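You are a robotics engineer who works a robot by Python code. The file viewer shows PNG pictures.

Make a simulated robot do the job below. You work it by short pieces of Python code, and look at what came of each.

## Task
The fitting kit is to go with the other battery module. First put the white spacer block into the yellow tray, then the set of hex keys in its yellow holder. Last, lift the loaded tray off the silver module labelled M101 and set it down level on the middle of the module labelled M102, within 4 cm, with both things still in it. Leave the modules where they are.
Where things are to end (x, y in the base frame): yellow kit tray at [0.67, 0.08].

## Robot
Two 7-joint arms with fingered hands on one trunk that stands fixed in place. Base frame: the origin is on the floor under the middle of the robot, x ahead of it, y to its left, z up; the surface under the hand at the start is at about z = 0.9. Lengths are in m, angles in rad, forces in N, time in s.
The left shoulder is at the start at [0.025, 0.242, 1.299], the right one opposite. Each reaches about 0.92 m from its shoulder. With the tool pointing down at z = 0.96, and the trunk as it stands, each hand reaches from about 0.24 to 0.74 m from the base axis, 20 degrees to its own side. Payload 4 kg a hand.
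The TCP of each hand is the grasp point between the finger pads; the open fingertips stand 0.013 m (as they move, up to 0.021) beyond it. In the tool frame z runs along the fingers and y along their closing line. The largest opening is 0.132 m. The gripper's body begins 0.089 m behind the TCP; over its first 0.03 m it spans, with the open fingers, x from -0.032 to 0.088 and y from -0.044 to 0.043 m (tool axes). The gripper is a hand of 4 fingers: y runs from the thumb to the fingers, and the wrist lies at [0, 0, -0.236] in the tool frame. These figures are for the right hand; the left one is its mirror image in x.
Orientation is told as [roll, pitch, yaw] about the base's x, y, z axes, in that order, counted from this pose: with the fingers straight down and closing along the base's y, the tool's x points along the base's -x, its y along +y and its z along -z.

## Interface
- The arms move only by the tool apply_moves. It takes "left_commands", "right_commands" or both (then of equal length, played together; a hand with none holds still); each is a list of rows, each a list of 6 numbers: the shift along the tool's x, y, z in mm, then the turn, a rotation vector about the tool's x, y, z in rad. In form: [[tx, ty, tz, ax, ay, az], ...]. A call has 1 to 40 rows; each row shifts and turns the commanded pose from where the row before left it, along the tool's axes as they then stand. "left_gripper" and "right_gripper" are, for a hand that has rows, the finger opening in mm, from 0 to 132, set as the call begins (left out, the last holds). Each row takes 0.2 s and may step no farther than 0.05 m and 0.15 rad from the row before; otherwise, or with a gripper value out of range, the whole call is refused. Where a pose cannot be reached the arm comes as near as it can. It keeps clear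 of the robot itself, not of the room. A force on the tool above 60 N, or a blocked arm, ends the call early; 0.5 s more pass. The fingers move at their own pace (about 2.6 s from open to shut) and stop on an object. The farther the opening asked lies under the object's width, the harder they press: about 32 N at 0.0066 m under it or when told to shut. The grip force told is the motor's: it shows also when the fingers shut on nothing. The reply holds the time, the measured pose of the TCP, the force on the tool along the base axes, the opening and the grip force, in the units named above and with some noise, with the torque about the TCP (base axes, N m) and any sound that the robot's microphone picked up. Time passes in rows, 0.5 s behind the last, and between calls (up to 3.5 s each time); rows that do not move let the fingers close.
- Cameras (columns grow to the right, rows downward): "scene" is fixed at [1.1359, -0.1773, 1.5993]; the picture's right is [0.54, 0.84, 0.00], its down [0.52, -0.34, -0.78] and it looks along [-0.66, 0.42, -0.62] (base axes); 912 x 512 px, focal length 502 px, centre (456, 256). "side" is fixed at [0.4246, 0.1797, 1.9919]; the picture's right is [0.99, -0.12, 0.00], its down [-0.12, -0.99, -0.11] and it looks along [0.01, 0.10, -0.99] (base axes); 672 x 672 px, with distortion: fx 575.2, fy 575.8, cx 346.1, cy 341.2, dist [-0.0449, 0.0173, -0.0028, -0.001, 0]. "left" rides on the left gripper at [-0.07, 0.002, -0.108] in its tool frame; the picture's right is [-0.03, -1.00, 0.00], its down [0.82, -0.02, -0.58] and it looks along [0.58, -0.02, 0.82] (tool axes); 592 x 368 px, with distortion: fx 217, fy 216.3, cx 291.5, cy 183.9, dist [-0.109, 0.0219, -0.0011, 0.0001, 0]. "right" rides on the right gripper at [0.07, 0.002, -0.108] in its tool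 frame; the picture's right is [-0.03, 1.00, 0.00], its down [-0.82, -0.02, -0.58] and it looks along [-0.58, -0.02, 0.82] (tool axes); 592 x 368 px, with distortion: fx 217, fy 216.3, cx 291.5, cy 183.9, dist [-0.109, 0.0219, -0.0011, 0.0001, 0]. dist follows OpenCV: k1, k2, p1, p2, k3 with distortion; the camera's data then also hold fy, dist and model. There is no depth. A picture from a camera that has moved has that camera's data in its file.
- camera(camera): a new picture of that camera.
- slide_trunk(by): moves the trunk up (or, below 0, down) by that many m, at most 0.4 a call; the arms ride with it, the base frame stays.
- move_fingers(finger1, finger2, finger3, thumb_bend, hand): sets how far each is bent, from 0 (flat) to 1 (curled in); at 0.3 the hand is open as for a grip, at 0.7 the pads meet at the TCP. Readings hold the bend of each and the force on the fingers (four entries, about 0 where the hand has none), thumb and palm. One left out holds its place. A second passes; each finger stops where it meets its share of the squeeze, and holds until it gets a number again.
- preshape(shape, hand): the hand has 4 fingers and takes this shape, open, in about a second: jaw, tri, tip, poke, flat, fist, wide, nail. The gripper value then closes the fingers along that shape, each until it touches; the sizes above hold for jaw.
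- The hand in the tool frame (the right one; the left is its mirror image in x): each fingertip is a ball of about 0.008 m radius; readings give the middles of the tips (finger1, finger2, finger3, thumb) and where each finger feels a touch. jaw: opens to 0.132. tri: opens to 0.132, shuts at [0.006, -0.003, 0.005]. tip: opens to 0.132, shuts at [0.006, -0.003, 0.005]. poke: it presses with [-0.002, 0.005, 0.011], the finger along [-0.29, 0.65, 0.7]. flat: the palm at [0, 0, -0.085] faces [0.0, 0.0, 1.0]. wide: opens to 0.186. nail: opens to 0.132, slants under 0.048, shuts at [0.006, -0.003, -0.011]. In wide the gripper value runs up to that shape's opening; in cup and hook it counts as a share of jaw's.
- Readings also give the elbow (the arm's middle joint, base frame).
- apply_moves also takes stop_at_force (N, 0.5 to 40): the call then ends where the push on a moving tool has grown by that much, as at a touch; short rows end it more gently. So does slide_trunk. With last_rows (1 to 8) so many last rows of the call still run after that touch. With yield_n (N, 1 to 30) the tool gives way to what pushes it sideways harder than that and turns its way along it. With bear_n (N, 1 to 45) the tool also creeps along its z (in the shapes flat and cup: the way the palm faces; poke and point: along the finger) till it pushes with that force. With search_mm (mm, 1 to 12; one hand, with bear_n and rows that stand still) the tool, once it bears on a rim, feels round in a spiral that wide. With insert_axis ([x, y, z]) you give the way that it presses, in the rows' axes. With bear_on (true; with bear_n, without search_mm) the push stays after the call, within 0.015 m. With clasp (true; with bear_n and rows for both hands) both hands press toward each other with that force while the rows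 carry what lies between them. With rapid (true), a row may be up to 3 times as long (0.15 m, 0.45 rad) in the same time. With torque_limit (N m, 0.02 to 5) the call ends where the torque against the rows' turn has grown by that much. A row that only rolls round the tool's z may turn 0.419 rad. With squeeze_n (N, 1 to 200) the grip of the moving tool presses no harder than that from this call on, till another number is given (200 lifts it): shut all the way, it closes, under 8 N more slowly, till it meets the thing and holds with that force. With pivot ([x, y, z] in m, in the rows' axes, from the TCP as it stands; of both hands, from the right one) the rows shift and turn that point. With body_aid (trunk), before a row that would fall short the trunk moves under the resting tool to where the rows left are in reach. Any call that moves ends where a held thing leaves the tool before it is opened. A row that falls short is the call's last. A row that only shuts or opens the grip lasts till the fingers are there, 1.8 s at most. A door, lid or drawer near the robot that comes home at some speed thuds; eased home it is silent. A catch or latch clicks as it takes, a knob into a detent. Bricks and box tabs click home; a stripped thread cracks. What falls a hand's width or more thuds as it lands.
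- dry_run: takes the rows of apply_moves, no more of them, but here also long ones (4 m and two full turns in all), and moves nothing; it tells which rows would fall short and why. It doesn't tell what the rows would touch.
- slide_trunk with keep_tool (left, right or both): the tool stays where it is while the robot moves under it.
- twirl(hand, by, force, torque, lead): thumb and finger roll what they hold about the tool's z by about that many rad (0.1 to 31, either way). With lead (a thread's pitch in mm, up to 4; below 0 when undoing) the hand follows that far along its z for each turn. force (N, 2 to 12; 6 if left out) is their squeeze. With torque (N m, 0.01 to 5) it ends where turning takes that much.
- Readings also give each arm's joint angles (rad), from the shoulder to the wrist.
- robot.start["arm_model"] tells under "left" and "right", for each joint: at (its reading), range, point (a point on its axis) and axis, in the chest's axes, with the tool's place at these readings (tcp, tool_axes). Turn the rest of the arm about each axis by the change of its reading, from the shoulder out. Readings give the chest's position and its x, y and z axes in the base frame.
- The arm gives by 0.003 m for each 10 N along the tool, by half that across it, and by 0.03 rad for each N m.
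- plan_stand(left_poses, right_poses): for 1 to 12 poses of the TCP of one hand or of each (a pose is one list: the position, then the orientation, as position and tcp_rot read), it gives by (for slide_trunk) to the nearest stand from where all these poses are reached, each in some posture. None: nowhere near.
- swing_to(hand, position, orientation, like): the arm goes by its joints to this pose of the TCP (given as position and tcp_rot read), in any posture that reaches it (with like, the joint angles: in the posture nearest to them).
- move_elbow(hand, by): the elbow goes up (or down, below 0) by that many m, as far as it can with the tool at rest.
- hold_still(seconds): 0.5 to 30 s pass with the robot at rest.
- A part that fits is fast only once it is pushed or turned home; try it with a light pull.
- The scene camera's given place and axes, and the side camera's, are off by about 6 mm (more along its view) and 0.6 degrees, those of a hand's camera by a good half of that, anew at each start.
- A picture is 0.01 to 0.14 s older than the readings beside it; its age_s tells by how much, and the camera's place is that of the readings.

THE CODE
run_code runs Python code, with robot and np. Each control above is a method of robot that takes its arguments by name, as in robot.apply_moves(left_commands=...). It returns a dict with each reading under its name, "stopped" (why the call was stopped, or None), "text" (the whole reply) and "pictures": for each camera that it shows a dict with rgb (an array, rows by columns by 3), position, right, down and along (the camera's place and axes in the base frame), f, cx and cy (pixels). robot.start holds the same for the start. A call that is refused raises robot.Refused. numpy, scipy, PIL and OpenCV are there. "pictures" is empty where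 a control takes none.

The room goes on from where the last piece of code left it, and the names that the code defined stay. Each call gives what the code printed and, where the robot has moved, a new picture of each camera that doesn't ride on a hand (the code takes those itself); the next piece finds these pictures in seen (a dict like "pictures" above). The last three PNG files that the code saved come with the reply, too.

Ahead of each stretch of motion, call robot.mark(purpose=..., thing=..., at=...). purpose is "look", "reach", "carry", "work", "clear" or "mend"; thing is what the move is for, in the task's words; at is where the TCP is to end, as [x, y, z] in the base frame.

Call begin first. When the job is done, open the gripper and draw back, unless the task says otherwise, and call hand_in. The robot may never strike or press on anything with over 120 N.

Request:
begin()

```text
The code runs in /workdir/runs/start0.
t: 0.0
left_position: [0.3874, 0.5074, 1.2664]
left_tcp_rot: [0.001, -0.001, 0.001]
left_ft_force: [0.8, -0.2, 0.2]
left_torque: [0.02, 0.02, -0.02]
left_gripper_width: 0.1318
left_gripper_force: 0.0
left_shape: jaw
left_bend: [0.3, 0.3, 0.3, 0.3]
left_finger forces: [0.1, 0.1, 0.0, 0.0, 0.0, 0.0]
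left_fingertips: [[-0.0177, 0.0736, 0.0053], [0.0185, 0.0736, 0.005], [0.0177, -0.0741, 0.0047], [-0.018, -0.074, 0.0046]]
left_joint angles: [-0.016, 2.087, 0.166, 1.714, -1.042, 1.607, -1.363]
left_elbow: [0.0639, 0.5485, 1.4719]
right_position: [0.542, 0.0461, 1.2053]
right_tcp_rot: [-0.001, 0.002, 0.0]
right_ft_force: [-0.2, 0.1, -0.3]
right_torque: [0.03, 0.0, -0.01]
right_gripper_width: 0.1321
right_gripper_force: 0.1
right_shape: jaw
right_bend: [0.3, 0.3, 0.3, 0.3]
right_finger forces: [0.0, 0.1, 0.0, 0.0, 0.1, 0.0]
right_fingertips: [[0.018, 0.0743, 0.0049], [-0.0181, 0.0746, 0.0051], [-0.0179, -0.074, 0.0049], [0.0174, -0.0741, 0.0049]]
right_joint angles: [1.587, -0.024, -1.077, 1.126, 1.34, -2.011, -0.473]
right_elbow: [0.3797, -0.2074, 1.3155]
trunk travel left (down, up): [-0.525, 0.23]
chest position: [0.0068, 0.0, 1.2987]
chest axes: [[0.9998, 0.0004, -0.0212], [-0.0004, 1.0, -0.0001], [0.0212, 0.0001, 0.9998]]
at 0 s; pictures: scene, side
```

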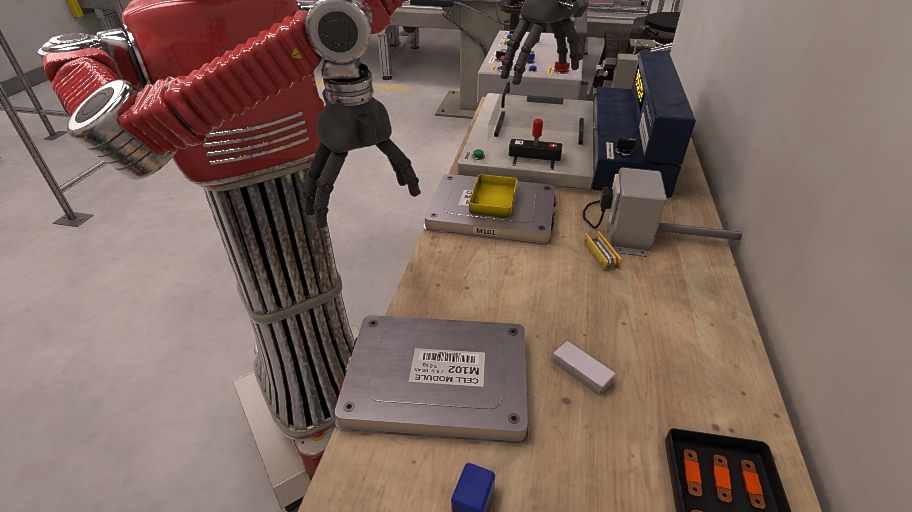

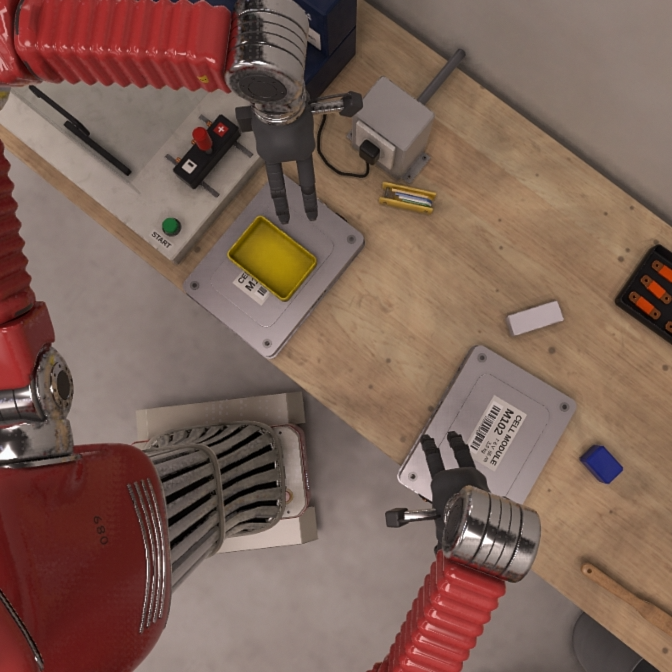

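```python
import cv2, json
from PIL import Image
print(robot.start.keys())
for k,v in robot.start['pictures'].items():
    print(k,{a:b for a,b in v.items() if a!='rgb'})
print(robot.start['arm_model'])
P0=dict(robot.start['pictures'])
for c in ['left','right']:
    r=robot.camera(camera=c)
    P0[c]=r['pictures'][c]
    print(c,{a:b for a,b in P0[c].items() if a!='rgb'})
def crop(p,x0,y0,x1,y1,s,name):
    im=Image.fromarray(np.asarray(p['rgb']).astype(np.uint8)).crop((x0,y0,x1,y1)).resize((int((x1-x0)*s),int((y1-y0)*s)),Image.LANCZOS)
    im.save(name); return im
crop(P0['left'],0,0,592,368,2,'l.png');crop(P0['right'],0,0,592,368,2,'r.png')
crop(P0['side'],170,130,470,370,4,'s.png')
```

```text
dict_keys(['stopped', 'text', 't', 'left_position', 'left_tcp_rot', 'left_ft_force', 'left_torque', 'left_gripper_width', 'left_gripper_force', 'left_shape', 'left_bend', 'left_finger forces', 'left_fingertips', 'left_joint angles', 'left_elbow', 'right_position', 'right_tcp_rot', 'right_ft_force', 'right_torque', 'right_gripper_width', 'right_gripper_force', 'right_shape', 'right_bend', 'right_finger forces', 'right_fingertips', 'right_joint angles', 'right_elbow', 'trunk travel left (down, up)', 'chest position', 'chest axes', 'pictures', 'arm_model'])
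scene {'position': array([ 1.1359, -0.1773,  1.5993]), 'right': array([0.5433, 0.8395, 0.    ]), 'down': array([ 0.523 , -0.3384, -0.7823]), 'along': array([-0.6567,  0.425 , -0.6229]), 'f': 501.9, 'cx': 456.0, 'cy': 256.0, 'age_s': 0.059}
right {'position': array([0.4714, 0.0468, 1.3144]), 'right': array([ 0.0234,  0.9997, -0.0014]), 'down': array([ 0.8171, -0.0183,  0.5762]), 'along': array([ 0.5761, -0.0146, -0.8173]), 'f': 217.0, 'cx': 291.5, 'cy': 183.9, 'fy': 216.3, 'dist': array([-1.09e-01,  2.19e-02, -1.10e-03,  1.00e-04,  0.00e+00]), 'model': 'radial', 'age_s': 0.033}
left {'position': array([0.4555, 0.5084, 1.3737]), 'right': array([ 2.680e-02, -9.997e-01, -2.000e-04]), 'down': array([-0.8157, -0.0221,  0.578 ]), 'along': array([-0.5778, -0.0154, -0.8161]), 'f': 217.0, 'cx': 291.5, 'cy': 183.9, 'fy': 216.3, 'dist': array([-1.09e-01,  2.19e-02, -1.10e-03,  1.00e-04,  0.00e+00]), 'model': 'radial', 'age_s': 0.048}
side {'position': array([0.4246, 0.1797, 1.9919]), 'right': array([ 0.9931, -0.1173,  0.    ]), 'down': array([-0.1166, -0.9876, -0.1052]), 'along': array([ 0.0123,  0.1045, -0.9945]), 'f': 575.2, 'cx': 346.1, 'cy': 341.2, 'fy': 575.8, 'dist': array([-0.0449,  0.0173, -0.0028, -0.001 ,  0.    ]), 'model': 'radial', 'age_s': 0.126}
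{'left': {'at': [-0.01484, 2.08689, 0.16563, 1.71461, -1.04249, 1.60762, -1.36363], 'range': [[-1.15192, 2.96706], [-0.40143, 2.56563], [-2.56563, 2.56563], [0.03491, 2.51327], [-2.86234, 2.86234], [-2.00713, 2.00713], [-3.00197, 3.00197]], 'point': [[0.019, 0.1703, 0.0015], [0.019, 0.2423, 0.0015], [0.0197, 0.3346, 0.0539], [0.0519, 0.5473, 0.18], [0.1585, 0.5521, 0.2016], [0.3754, 0.5065, 0.2144], [0.3766, 0.5065, 0.1594]], 'axis': [[0.0, -1.0, -0.0001], [0.9999, 0.0, -0.0141], [-0.007, -0.8697, -0.4935], [0.1528, 0.4868, -0.8601], [-0.977, 0.2052, -0.0574], [0.2053, 0.9787, 0.0044], [-0.0212, 0.0, 0.9998]], 'slides': [False, False, False, False, False, False, False], 'tcp': [0.3804, 0.5065, -0.0219], 'tool_axes': [[-0.9998, -0.0004, -0.0212], [-0.0004, 1.0, 0.0], [0.0212, 0.0, -0.9998]]}, 'right': {'at': [1.58738, -0.02513, -1.07774, 1.12574, 1.33989, -2.01062, -0.47368], 'range': [[-1.15192, 2.96706], [-0.40143, 2.56563], [-2.56563, 2.56563], [0.03491, 2.51327], [-2.86234, 2.86234], [-2.00713, 2.00713], [-3.00197, 3.00197]], 'point': [[0.019, -0.1705, 0.0015], [0.019, -0.2425, 0.0015], [0.125, -0.2398, 0.0033], [0.3715, -0.2065, 0.0222], [0.4418, -0.1333, 0.0618], [0.5312, 0.0455, 0.1582], [0.5324, 0.0455, 0.1032]], 'axis': [[0.0, -1.0, -0.0001], [0.0173, 0.0001, -0.9998], [0.9995, 0.025, 0.0173], [-0.0034, -0.4733, 0.8809], [0.403, 0.8055, 0.4344], [0.8901, -0.4554, 0.0187], [0.021, 0.0001, -0.9998]], 'slides': [False, False, False, False, False, False, False], 'tcp': [0.5362, 0.0455, -0.0781], 'tool_axes': [[-0.9998, -0.0009, -0.021], [-0.0009, 1.0, 0.0001], [0.021, 0.0001, -0.9998]]}}
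left {'position': array([0.4555, 0.5084, 1.3737]), 'right': array([ 2.680e-02, -9.997e-01, -2.000e-04]), 'down': array([-0.8157, -0.0221,  0.578 ]), 'along': array([-0.5778, -0.0154, -0.8161]), 'f': 217.0, 'cx': 291.5, 'cy': 183.9, 'fy': 216.3, 'dist': array([-1.09e-01,  2.19e-02, -1.10e-03,  1.00e-04,  0.00e+00]), 'model': 'radial', 'age_s': 0.048}
right {'position': array([0.4714, 0.0468, 1.3144]), 'right': array([ 0.0234,  0.9997, -0.0014]), 'down': array([ 0.8171, -0.0183,  0.5762]), 'along': array([ 0.5761, -0.0146, -0.8173]), 'f': 217.0, 'cx': 291.5, 'cy': 183.9, 'fy': 216.3, 'dist': array([-1.09e-01,  2.19e-02, -1.10e-03,  1.00e-04,  0.00e+00]), 'model': 'radial', 'age_s': 0.033}
at 0 s; pictures: l.png, r.png, s.png
```

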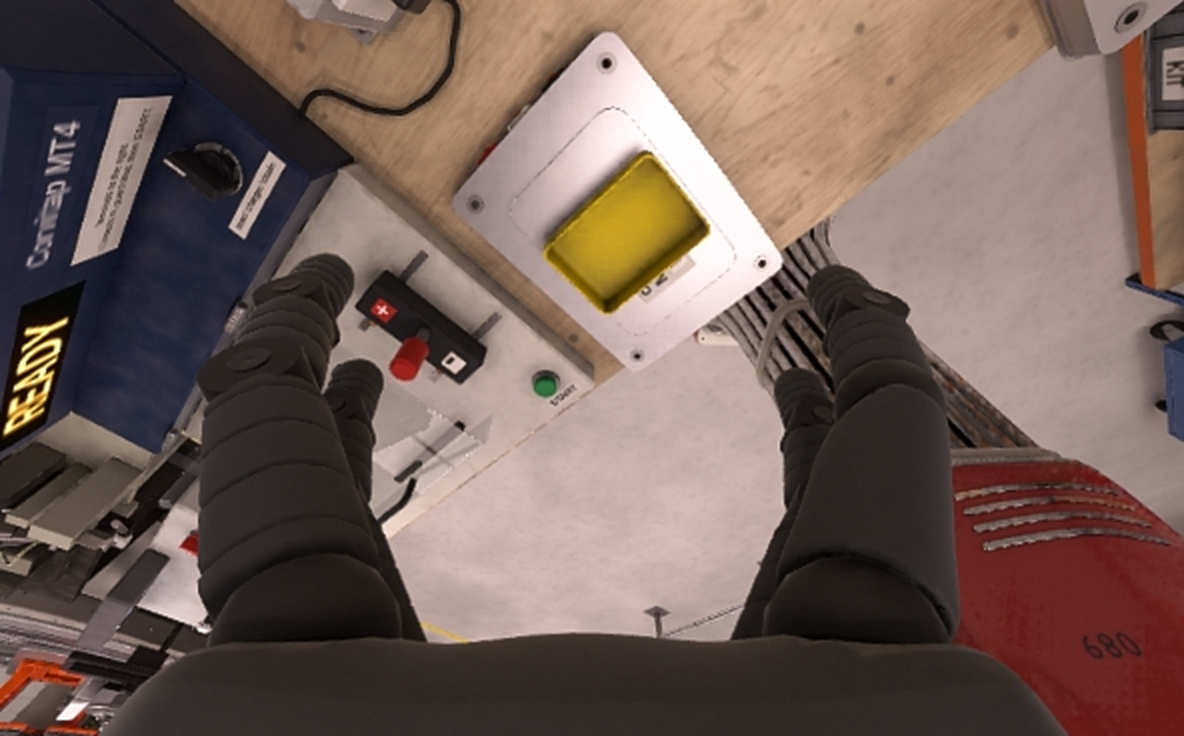

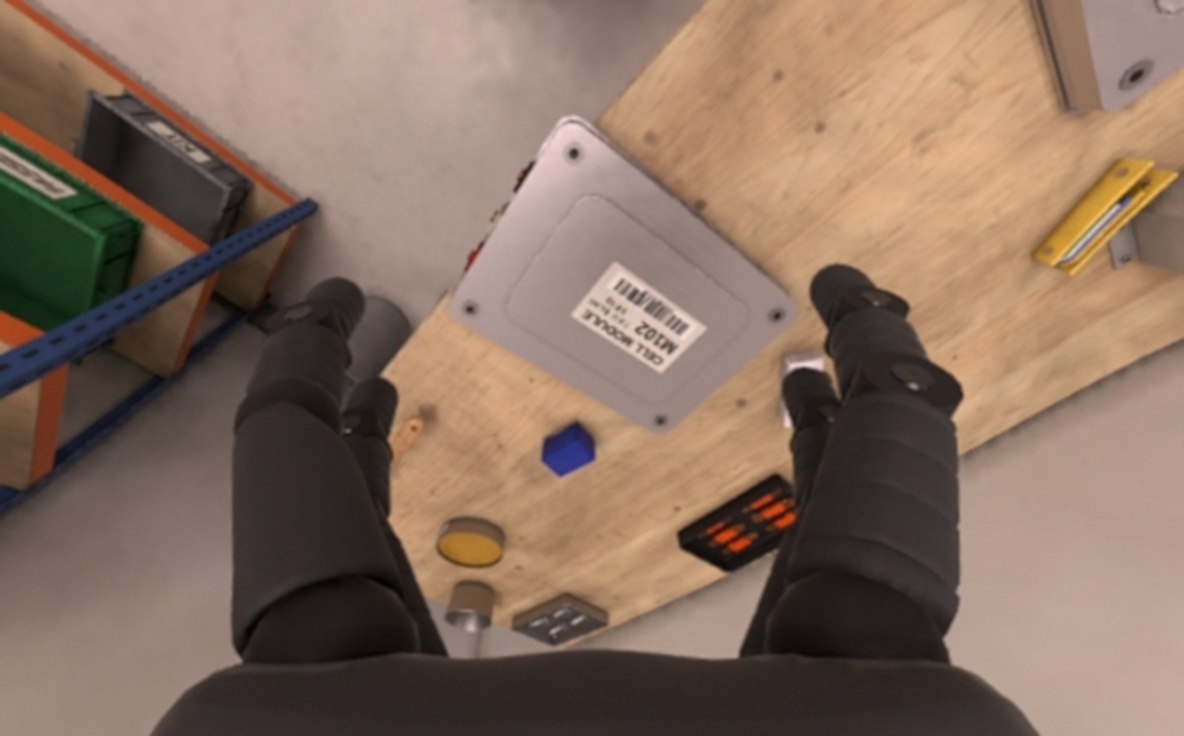

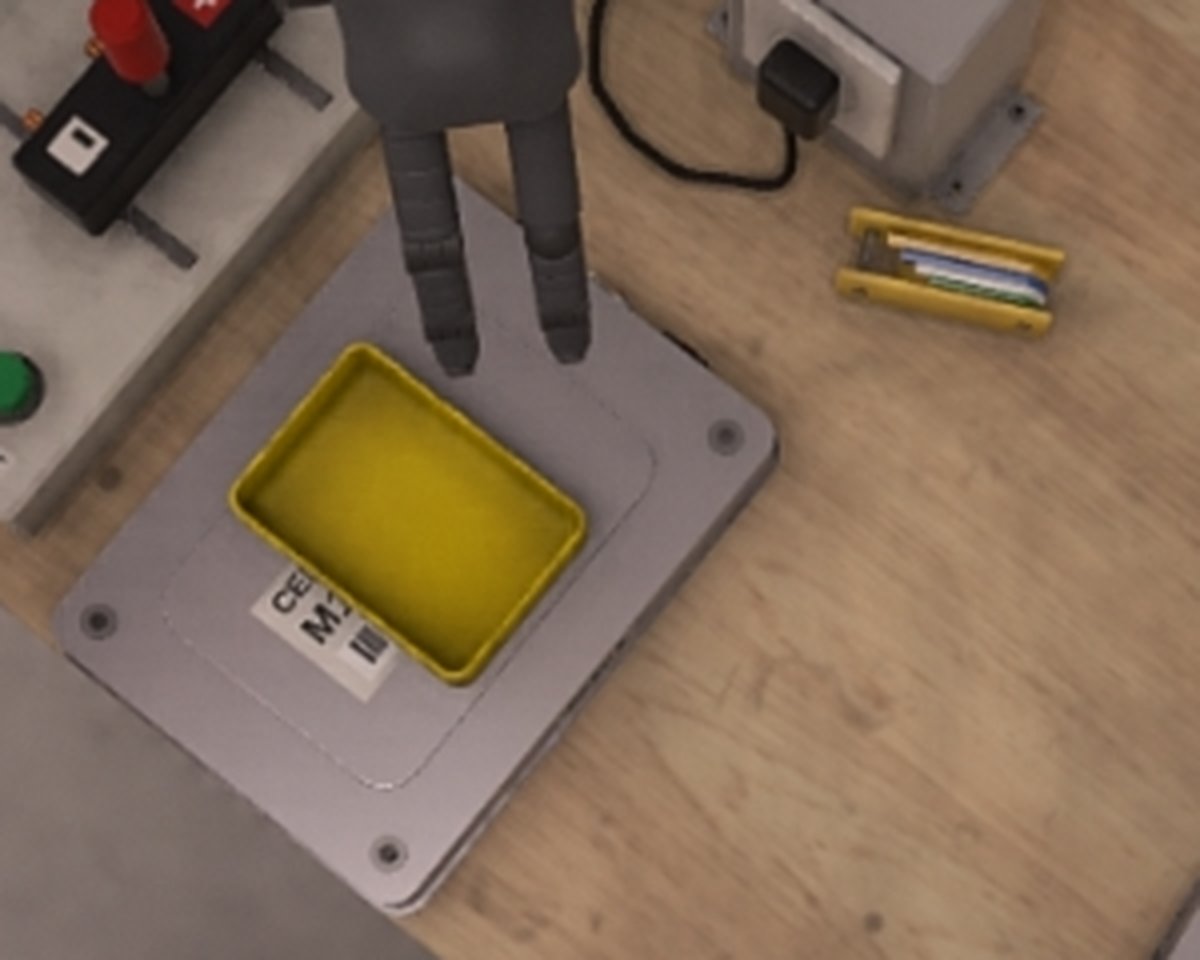

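```python
crop(P0['scene'],410,150,680,290,5,'a.png')
crop(P0['scene'],320,300,640,460,4,'b.png')
crop(P0['side'],380,280,630,530,4,'c.png')
```

```text
at 0 s; pictures: a.png, b.png, c.png
```

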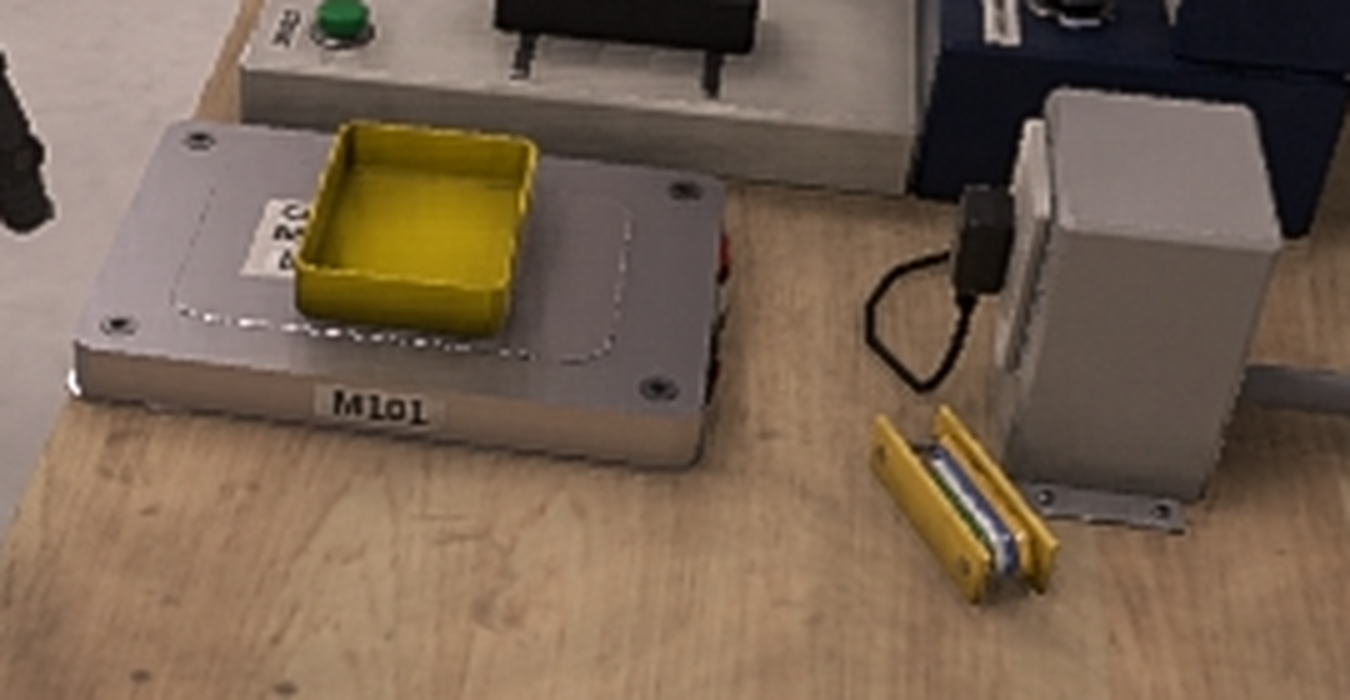

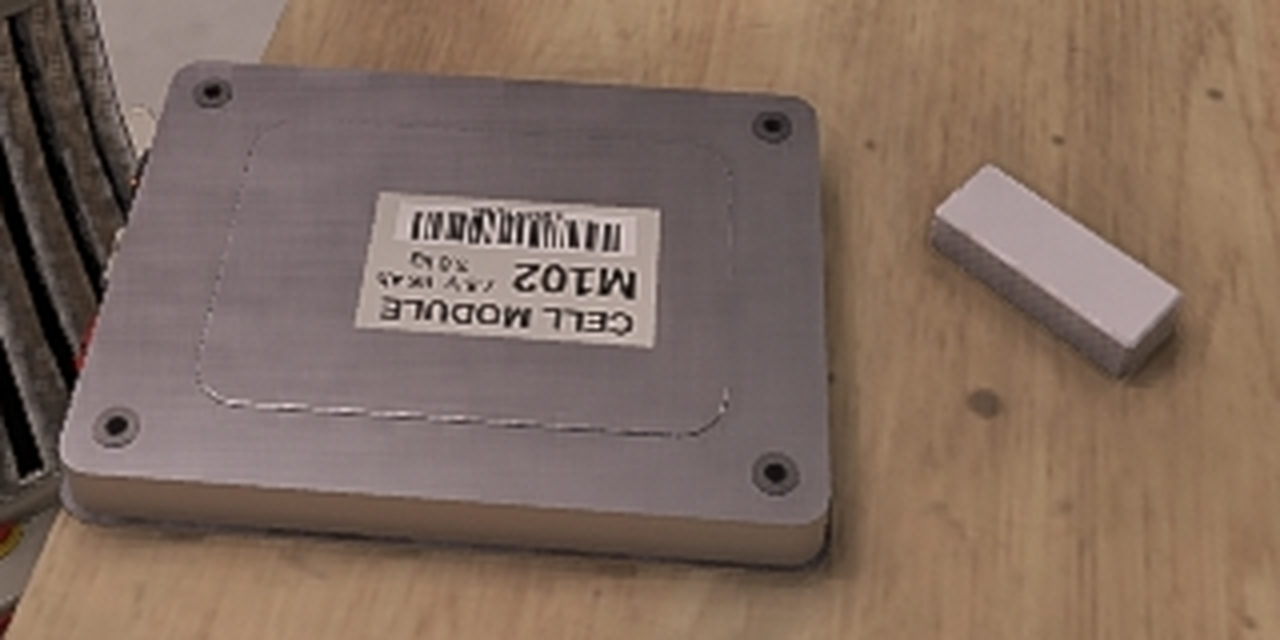

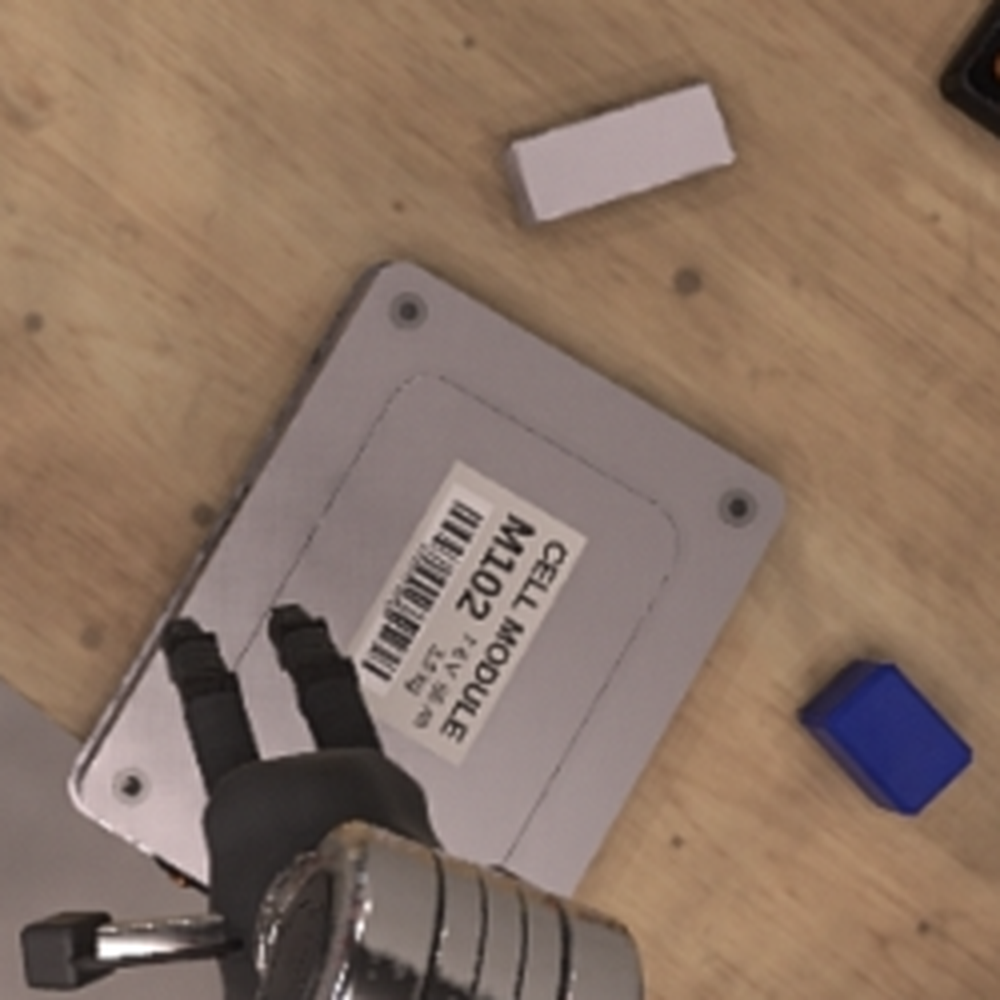

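```python
from scipy.spatial.transform import Rotation as Rot
from scipy.optimize import least_squares
def camR(p):
    R=np.array([p['right'],p['down'],p['along']]).T
    u,s,vt=np.linalg.svd(R); return u@vt
def Kd(p):
    K=np.array([[p['f'],0,p['cx']],[0,p.get('fy',p['f']),p['cy']],[0,0,1.]])
    return K,np.array(p.get('dist',np.zeros(5)),float)
def proj(p,X):
    X=np.atleast_2d(X); R=camR(p); Xc=(X-p['position'])@R
    K,d=Kd(p)
    return cv2.projectPoints(Xc.reshape(-1,1,3),np.zeros(3),np.zeros(3),K,d)[0].reshape(-1,2)
def ray(p,uv):
    K,d=Kd(p)
    n=cv2.undistortPointsIter(np.array(uv,float).reshape(1,1,2),K,d,None,None,(3,100,1e-9)).ravel()
    v=camR(p)@np.array([n[0],n[1],1]); return v/np.linalg.norm(v)
def onz(p,uv,z):
    v=ray(p,uv); return p['position']+v*(z-p['position'][2])/v[2]
def tri(obs):
    A=np.zeros((3,3));b=np.zeros(3)
    for p,uv in obs:
        v=ray(p,uv);M=np.eye(3)-np.outer(v,v);A+=M;b+=M@p['position']
    X=np.linalg.solve(A,b); return X,[np.round(proj(p,X)[0]-uv,1) for p,uv in obs]
a=lambda x,y:('scene',np.array([410+x/5,150+y/5]))
b=lambda x,y:('scene',np.array([320+x/4,300+y/4]))
c=lambda x,y:('side',np.array([380+x/4,280+y/4]))
s=lambda x,y:('side',np.array([170+x/4,130+y/4]))
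l=lambda x,y:('left',np.array([x/2,y/2]))
r_=lambda x,y:('right',np.array([x/2,y/2]))
OBS={'A':[b(212,92),c(130,786),r_(574,152),l(1130,16)],'B':[b(772,126),c(408,311),r_(777,315)],'C':[b(775,473),c(737,509),r_(660,420)],'D':[b(116,426),r_(469,308)],
'E':[a(199,139),s(98,621),l(637,356)],'F':[a(118,324),s(388,854),l(762,263)],'G':[a(658,388),s(725,436),l(606,63),r_(1136,74)],'H':[a(684,190),l(475,204)],
'knot':[b(984,403),c(686,281),r_(741,403)],'knot2':[a(140,677),s(873,921),r_(778,75),l(859,29)],'knot3':[a(286,688),c(33,322),r_(820,127)],
'green':[a(343,14),s(6,385),l(545,384)],
'lab1':[b(379,191),r_(614,262)],'lab2':[b(661,209),c(459,460),r_(706,326)],'lab3':[b(654,348),c(587,538),r_(661,373)],'lab4':[b(355,327),c(455,767),r_(571,314)],
}
for k,o in OBS.items():
    X,res=tri([(P0[n],uv) for n,uv in o]); print(k,X.round(4),res)
```

```text
A [0.5257 0.0382 0.9386] [array([-0.6,  2.3]), array([-1.6, -3. ]), array([0.3, 0.7]), array([4.4, 0.1])]
B [0.6786 0.2337 0.9433] [array([-2.1,  1.1]), array([-1.8, -1.7]), array([0.1, 2.2])]
C [0.8166 0.1273 0.9413] [array([-2.6,  1.7]), array([-2.1, -2.5]), array([-0.2,  2. ])]
D [ 0.662  -0.0675  0.9402] [array([-0.9,  0.1]), array([0.7, 0.2])]
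E [0.169  0.4311 0.9446] [array([0.6, 1.3]), array([-1.2, -2.6]), array([2.2, 0.7])]
F [0.2909 0.3082 0.9424] [array([0.3, 1.6]), array([-1.4, -2.8]), array([2.5, 0.5])]
G [0.4659 0.4848 0.9406] [array([-0.5,  2.2]), array([-2.4, -2.3]), array([2.7, 0. ]), array([2.6, 1.6])]
H [0.3441 0.6086 0.9479] [array([0.7, 0.1]), array([0.6, 0.6])]
knot [0.8212 0.2341 0.9084] [array([-2.2,  1.5]), array([-1.9, -1.9]), array([-0.1,  1.8])]
knot2 [0.4903 0.2305 0.8951] [array([13.9,  7. ]), array([-11.1,  11.1]), array([ 9.4, 13.8]), array([ 7.9, 13.3])]
knot3 [0.5108 0.2496 0.9128] [array([-2. ,  0.7]), array([-1., -1.]), array([0.9, 2. ])]
green [0.1455 0.5382 0.9757] [array([0.8, 1.5]), array([-0.5, -3.1]), array([2.6, 1.4])]
lab1 [0.6174 0.0724 0.9441] [array([-1. ,  0.4]), array([1. , 0.3])]
lab2 [0.6911 0.1641 0.9437] [array([-2.6,  1.5]), array([-2.5, -2. ]), array([0.3, 2.7])]
lab3 [0.7463 0.1223 0.9428] [array([-2.2,  1.1]), array([-1.6, -2.3]), array([-0.3,  1.7])]
lab4 [0.6726 0.0286 0.9428] [array([-2.2,  0.6]), array([-1.3, -2.7]), array([-0.7,  1.5])]
at 0 s; pictures: none, as the robot has not moved
```

```python
OBS.pop('knot2')
names=list(OBS); cams=['scene','side','left','right']
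def adj(p,d):
    q=dict(p); R=Rot.from_rotvec(d[3:6]).as_matrix()@camR(p)
    q['position']=p['position']+d[:3]; q['right'],q['down'],q['along']=R.T; return q
X0=np.array([tri([(P0[n],uv) for n,uv in OBS[k]])[0] for k in names])
def res(x):
    D=x[:24].reshape(4,6); X=x[24:-1].reshape(-1,3); zt=x[-1]; out=[]
    C={n:adj(P0[n],D[i]) for i,n in enumerate(cams)}
    for k,Xk in zip(names,X):
        for n,uv in OBS[k]: out+=list((proj(C[n],Xk)[0]-uv)/0.4)
        if k in 'ABCDEFGH' or k.startswith('lab'): out.append((Xk[2]-zt)/0.0007)
    for i,n in enumerate(cams):
        f=1 if i<2 else .55
        out+=list(D[i,:3]/(0.005*f))+list(D[i,3:]/(0.007*f))
    return np.array(out)
sol=least_squares(res,np.r_[np.zeros(24),X0.ravel(),.94],loss='soft_l1')
D=sol.x[:24].reshape(4,6);X=sol.x[24:-1].reshape(-1,3)
print(D.round(4),sol.x[-1],sol.cost)
C0={n:adj(P0[n],D[i]) for i,n in enumerate(cams)}
PT=dict(zip(names,X))
for k in names: print(k,PT[k].round(4),[np.round(proj(C0[n],PT[k])[0]-uv,1) for n,uv in OBS[k]])
print('M102',np.mean([PT[k] for k in 'ABCD'],0),'M101',np.mean([PT[k] for k in 'EFGH'],0))
def T(*o): 
    X,rs=tri([(C0[n],uv) for n,uv in o]); print(X.round(4),rs); return X
print('spacer')
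sp=[T(b(934,212),c(537,222)),T(b(990,163),c(511,146)),T(b(1185,296),c(708,84)),T(b(1130,348),c(736,160))]
print('tray')
tr=[T(a(345,124),s(231,497),l(606,312)),T(a(297,264),s(458,686),l(711,229)),T(a(510,286),s(588,521),l(649,151)),T(a(538,142),s(358,342),l(544,252))]
print('hex')
hx=[T(a(880,415),s(838,270),r_(1152,162)),T(a(945,406),s(852,211),r_(1178,174)),T(a(1060,545),s(1064,254),r_(1073,275)),T(a(990,562),s(1053,316),r_(1057,265))]
print('box')
T(a(1060,225),s(936,80))
T(a(1045,497),s(956,187));T(a(1162,511),s(1018,110))
```

```text
[[ 0.0007 -0.0025 -0.0017 -0.0026 -0.0049 -0.0017]
 [ 0.0003  0.0027  0.0004  0.0032  0.0033  0.0051]
 [-0.0008 -0.0009  0.0004 -0.0006  0.0003  0.0007]
 [ 0.0004  0.0008 -0.      0.001  -0.001  -0.0014]] 0.9342626488610926 11.823999402253383
A [0.5261 0.0386 0.9341] [array([ 0.2, -0.1]), array([ 0.1, -0. ]), array([-0.1,  0. ]), array([0.1, 0.1])]
B [0.6801 0.238  0.9341] [array([ 0.1, -0.1]), array([-0.1,  0. ]), array([-0.1,  0.1])]
C [0.8193 0.1301 0.934 ] [array([-0.1, -0. ]), array([-0., -0.]), array([0.1, 0.3])]
D [ 0.6654 -0.0695  0.9342] [array([-0.1, -0. ]), array([0.1, 0.1])]
E [0.1631 0.4335 0.9342] [array([-0. , -0.2]), array([-0. ,  0.1]), array([-0.1, -0.2])]
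F [0.288  0.3091 0.9343] [array([-0. , -0.1]), array([-0. ,  0.1]), array([-0.1, -0.1])]
G [0.4651 0.4882 0.9343] [array([-0. , -0.2]), array([-0.1,  0.2]), array([-0.1, -0.1]), array([-0. ,  0.1])]
H [0.3407 0.6119 0.9342] [array([-0., -0.]), array([-0., -0.])]
knot [0.8238 0.2383 0.8996] [array([ 0.1, -0. ]), array([0.1, 0.2]), array([ 0.1, -0.2])]
knot3 [0.5099 0.255  0.9001] [array([-0.1,  0. ]), array([0., 0.]), array([ 0.1, -0. ])]
green [0.1369 0.543  0.9624] [array([0.1, 0.4]), array([ 0. , -0.4]), array([0.5, 0.4])]
lab1 [0.6202 0.0722 0.9353] [array([0.2, 0.5]), array([-0. , -0.5])]
lab2 [0.693  0.1676 0.9344] [array([-0.2,  0.5]), array([-0.7, -0. ]), array([0.4, 0.7])]
lab3 [0.7485 0.125  0.9343] [array([ 0.1, -0.1]), array([0.2, 0. ]), array([-0.1, -0.3])]
lab4 [0.6745 0.0301 0.9341] [array([-0.1, -0.2]), array([ 0.3, -0.2]), array([-0.3, -0.2])]
M102 [0.67272034 0.08430552 0.93411048] M101 [0.31421936 0.46067004 0.93425077]
spacer
[0.7495 0.2733 0.9219] [array([-0.,  0.]), array([ 0., -0.])]
[0.7425 0.3109 0.9234] [array([-0.5,  0.1]), array([ 0.2, -0.4])]
[0.8403 0.3295 0.9226] [array([-0.4,  0.1]), array([ 0.2, -0.3])]
[0.8471 0.2913 0.9235] [array([ 0.1, -0. ]), array([-0.,  0.])]
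tray
[0.2361 0.4765 0.9636] [array([0.6, 0.2]), array([0. , 0.4]), array([0.2, 0.6])]
[0.331  0.3801 0.9647] [array([-0.3,  0.4]), array([-0.1, -1.1]), array([0.6, 0.2])]
[0.3989 0.4488 0.9662] [array([-1.2,  0.1]), array([ 0.6, -1.1]), array([-0.2, -0.2])]
[0.3027 0.5427 0.9653] [array([-0.7, -0. ]), array([ 0.8, -0. ]), array([-0.7,  0.2])]
hex
[0.5291 0.5654 0.9266] [array([0. , 0.2]), array([0.2, 0.1]), array([ 0.8, -0.3])]
[0.5399 0.5944 0.9275] [array([-0.2, -0.1]), array([ 0.4, -0.3]), array([-0.1, -0.3])]
[0.638  0.5619 0.9277] [array([-0.3, -0.1]), array([ 0.2, -0.4]), array([-0.3,  0. ])]
[0.6278 0.5326 0.9271] [array([ 0.2, -1. ]), array([-0.4, -0.5]), array([-2.1,  0.3])]
box
[0.5703 0.6059 1.0357] [array([ 0.5, -0.1]), array([-0.3,  0.5])]
[0.5937 0.6091 0.9041] [array([ 0.1, -0. ]), array([-0.1,  0.1])]
[0.6292 0.6449 0.9042] [array([ 0.1, -0. ]), array([-0.1,  0.1])]
at 0 s; pictures: none, as the robot has not moved
```

```python
def avgpic(cam,n=6):
    ps=[robot.camera(camera=cam)['pictures'][cam] for _ in range(n)]
    q=dict(ps[-1]); q['rgb']=np.mean([np.asarray(p['rgb'],float) for p in ps],0).astype(np.uint8)
    q['position']=np.mean([p['position'] for p in ps],0)
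    for k in ['right','down','along']: q[k]=np.mean([p[k] for p in ps],0)
    return q
for n in cams: C0[n]['rgb']=avgpic(n)['rgb']
def rect(p,cen,yaw,z,hw=0.09,hh=0.07,res=0.00025,grid=True):
    u=np.array([np.cos(yaw),np.sin(yaw)]);v=np.array([-u[1],u[0]])
    nx,ny=int(round(2*hw/res)),int(round(2*hh/res))
    U,V=np.meshgrid((np.arange(nx)+.5)*res-hw,hh-(np.arange(ny)+.5)*res)
    Xs=np.stack([cen[0]+U*u[0]+V*v[0],cen[1]+U*u[1]+V*v[1],np.full_like(U,z)],-1).reshape(-1,3)
    Xc=(Xs-p['position'])@camR(p);K,d=Kd(p)
    x=Xc[:,0]/Xc[:,2];y=Xc[:,1]/Xc[:,2];r2=x*x+y*y;f=1+d[0]*r2+d[1]*r2*r2+d[4]*r2**3
    xd=x*f+2*d[2]*x*y+d[3]*(r2+2*x*x);yd=y*f+d[2]*(r2+2*y*y)+2*d[3]*x*y
    mx=(K[0,0]*xd+K[0,2]-.5).reshape(ny,nx).astype(np.float32);my=(K[1,1]*yd+K[1,2]-.5).reshape(ny,nx).astype(np.float32)
    im=cv2.remap(np.asarray(p['rgb']).astype(np.uint8),mx,my,cv2.INTER_CUBIC)
    if grid:
        for k in range(-30,31):
            px=int(round((k*0.01+hw)/res));py=int(round((hh-k*0.01)/res))
            for j in range(-30,31):
                py=int(round((hh-j*0.01)/res))
                if 0<=px<nx and 0<=py<ny: cv2.circle(im,(px,py),3 if (k==0 and j==0) else 1,(255,0,0) if (k%5==0 and j%5==0) else (0,255,255),-1)
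    return im
def save(ims,name,cols=2):
    while len(ims)%cols: ims.append(np.zeros_like(ims[0]))
    Image.fromarray(np.vstack([np.hstack(ims[i:i+cols]) for i in range(0,len(ims),cols)])).save(name)
trc=np.mean(tr,0); tyaw=np.radians(-45)
save([rect(C0[n],trc,tyaw,0.965) for n in ['side','left','scene']],'a.png')
spc=np.mean(sp,0); syaw=np.radians(10.7)
hxc=np.mean(hx,0); hyaw=np.radians(-18.3)
save([rect(C0[n],spc,syaw,0.923,hh=0.04) for n in ['side','scene']],'b.png')
save([rect(C0[n],hxc,hyaw,0.927,hh=0.06) for n in ['side','scene','right']],'c.png')
print(trc,spc,hxc)
```

```text
[0.31719716 0.46201165 0.96496712] [0.79485031 0.30124322 0.92284727] [0.58368441 0.56358243 0.92724644]
at 0 s; pictures: a.png, b.png, c.png
```

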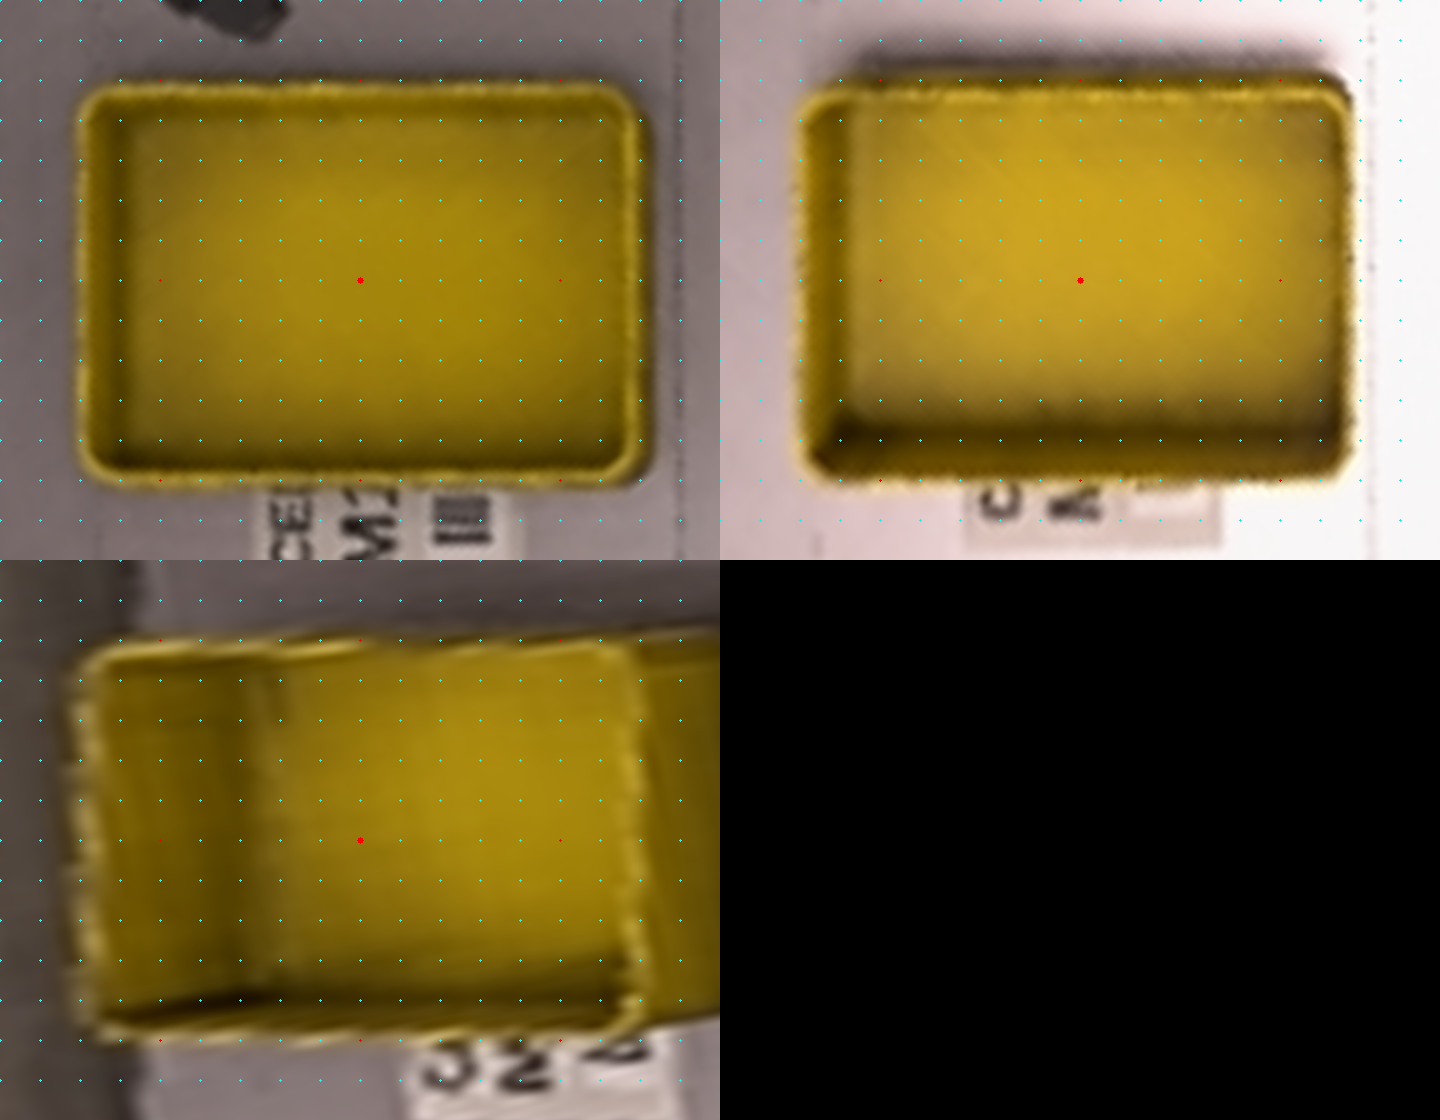

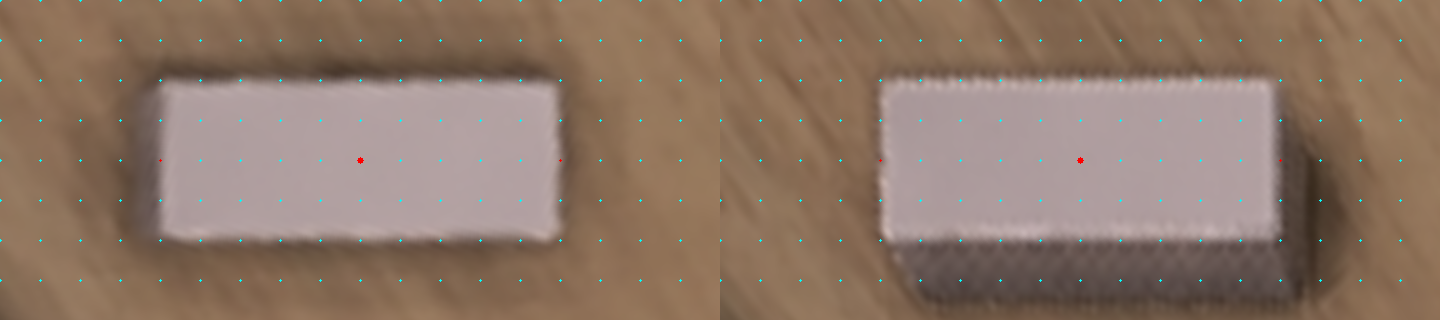

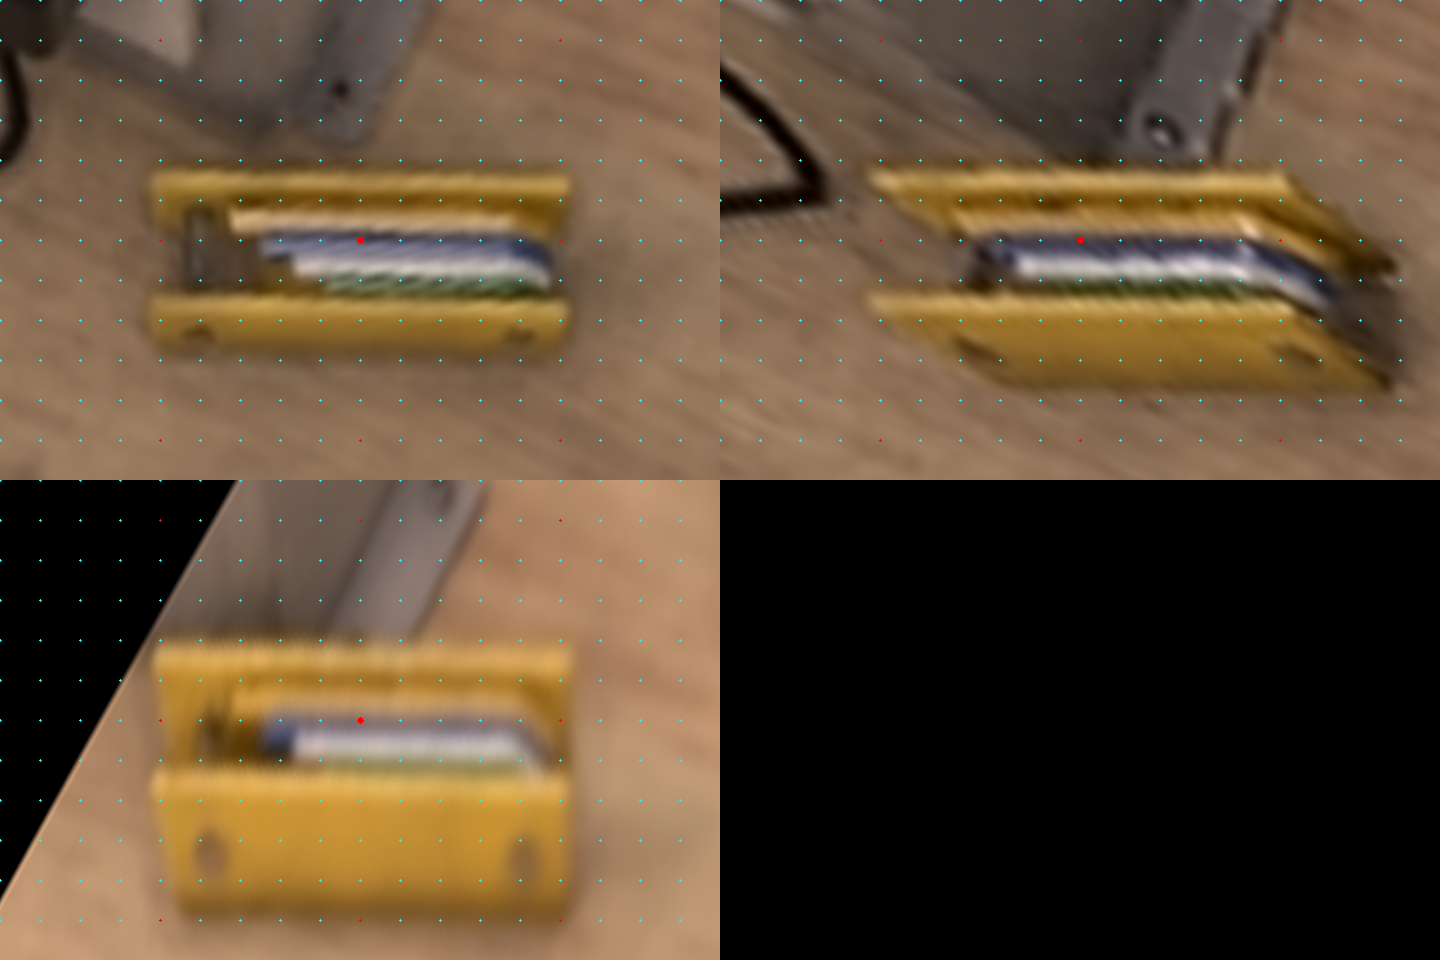

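```python
import inspect
def ps(poses,hand='left'):
    try:
        r=robot.plan_stand(**{hand+'_poses':poses}); print(r.get('text'))
    except Exception as e: print('ERR',e)
rad=np.radians
pS=[0.795,0.301,0.923,0,0,rad(10.7)]
pH=[0.605,0.556,0.927,0,0,rad(-18.3)]
pT=[0.317,0.462,0.955,0,0,rad(-45)]
pF=[0.672,0.083,0.955,0,0,rad(-38)]
for n,p in [('S',pS),('H',pH),('T',pT),('F',pF)]:
    print(n); ps([p])
for pit in [-5,-10,-15,-20,-30]:
    print('S pitch',pit); ps([pS[:3]+[0,rad(pit),rad(10.7)]])
print('all');ps([pS,pH,pT,pF])
print('HTF');ps([pH,pT,pF])
print('right');ps([pT],'right');ps([pF],'right');ps([pS],'right')
```

```text
S
by: None
H
by: -0.2
T
by: 0.0
F
by: -0.2
S pitch -5
by: None
S pitch -10
by: None
S pitch -15
by: None
S pitch -20
by: None
S pitch -30
by: -0.3
all
by: None
HTF
by: -0.2
right
by: None
by: None
by: None
at 0 s; pictures: scene, side
```

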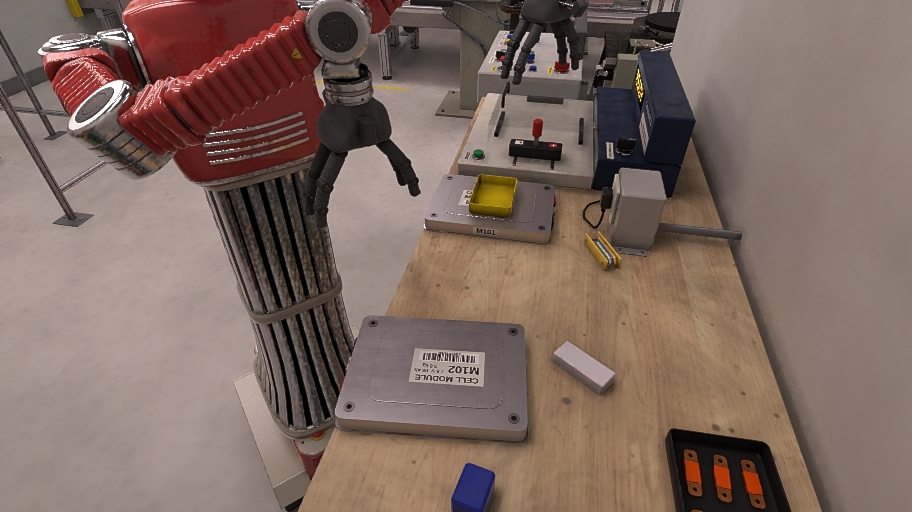

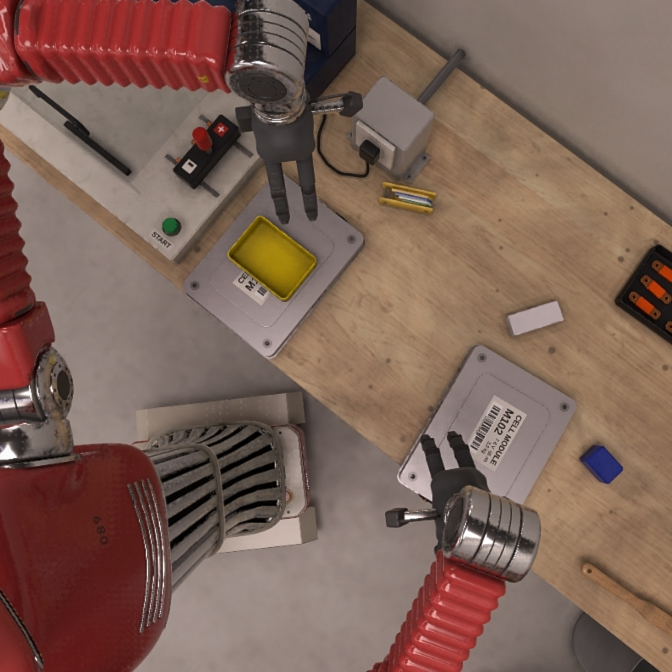

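```python
def psv(poses,hand='left'):
    r=robot.plan_stand(**{hand+'_poses':poses}); return r.get('by')
us=np.array([np.cos(syaw),np.sin(syaw),0])
for off in [0,-0.01,-0.02,-0.03]:
    print(off,[(pit,psv([list(spc+us*off+[0,0,-0.003])+[0,rad(pit),syaw]])) for pit in [-14,-18,-22,-25,-28,-32,-36,-40,-45,-50,-55]])
for x in [0.6,0.62,0.64,0.66,0.68,0.69,0.70,0.71,0.72,0.73,0.74]:
    print(x,psv([[x,0.25,0.923,0,0,0]]),end='; ')
```

```text
0 [(-14, None), (-18, None), (-22, -0.3), (-25, -0.3), (-28, -0.3), (-32, -0.3), (-36, -0.3), (-40, -0.3), (-45, -0.4), (-50, -0.3), (-55, -0.3)]
-0.01 [(-14, None), (-18, None), (-22, -0.3), (-25, -0.3), (-28, -0.3), (-32, -0.3), (-36, -0.3), (-40, -0.3), (-45, -0.3), (-50, -0.3), (-55, -0.2)]
-0.02 [(-14, None), (-18, -0.3), (-22, -0.3), (-25, -0.3), (-28, -0.3), (-32, -0.3), (-36, -0.3), (-40, -0.3), (-45, -0.3), (-50, -0.2), (-55, -0.2)]
-0.03 [(-14, None), (-18, -0.3), (-22, -0.3), (-25, -0.3), (-28, -0.3), (-32, -0.3), (-36, -0.3), (-40, -0.3), (-45, -0.2), (-50, -0.2), (-55, -0.2)]
0.6 -0.2; 0.62 -0.2; 0.64 -0.3; 0.66 -0.3; 0.68 -0.3; 0.69 -0.3; 0.7 -0.3; 0.71 None; 0.72 None; 0.73 None; 0.74 None;
at 0 s; pictures: scene, side
```

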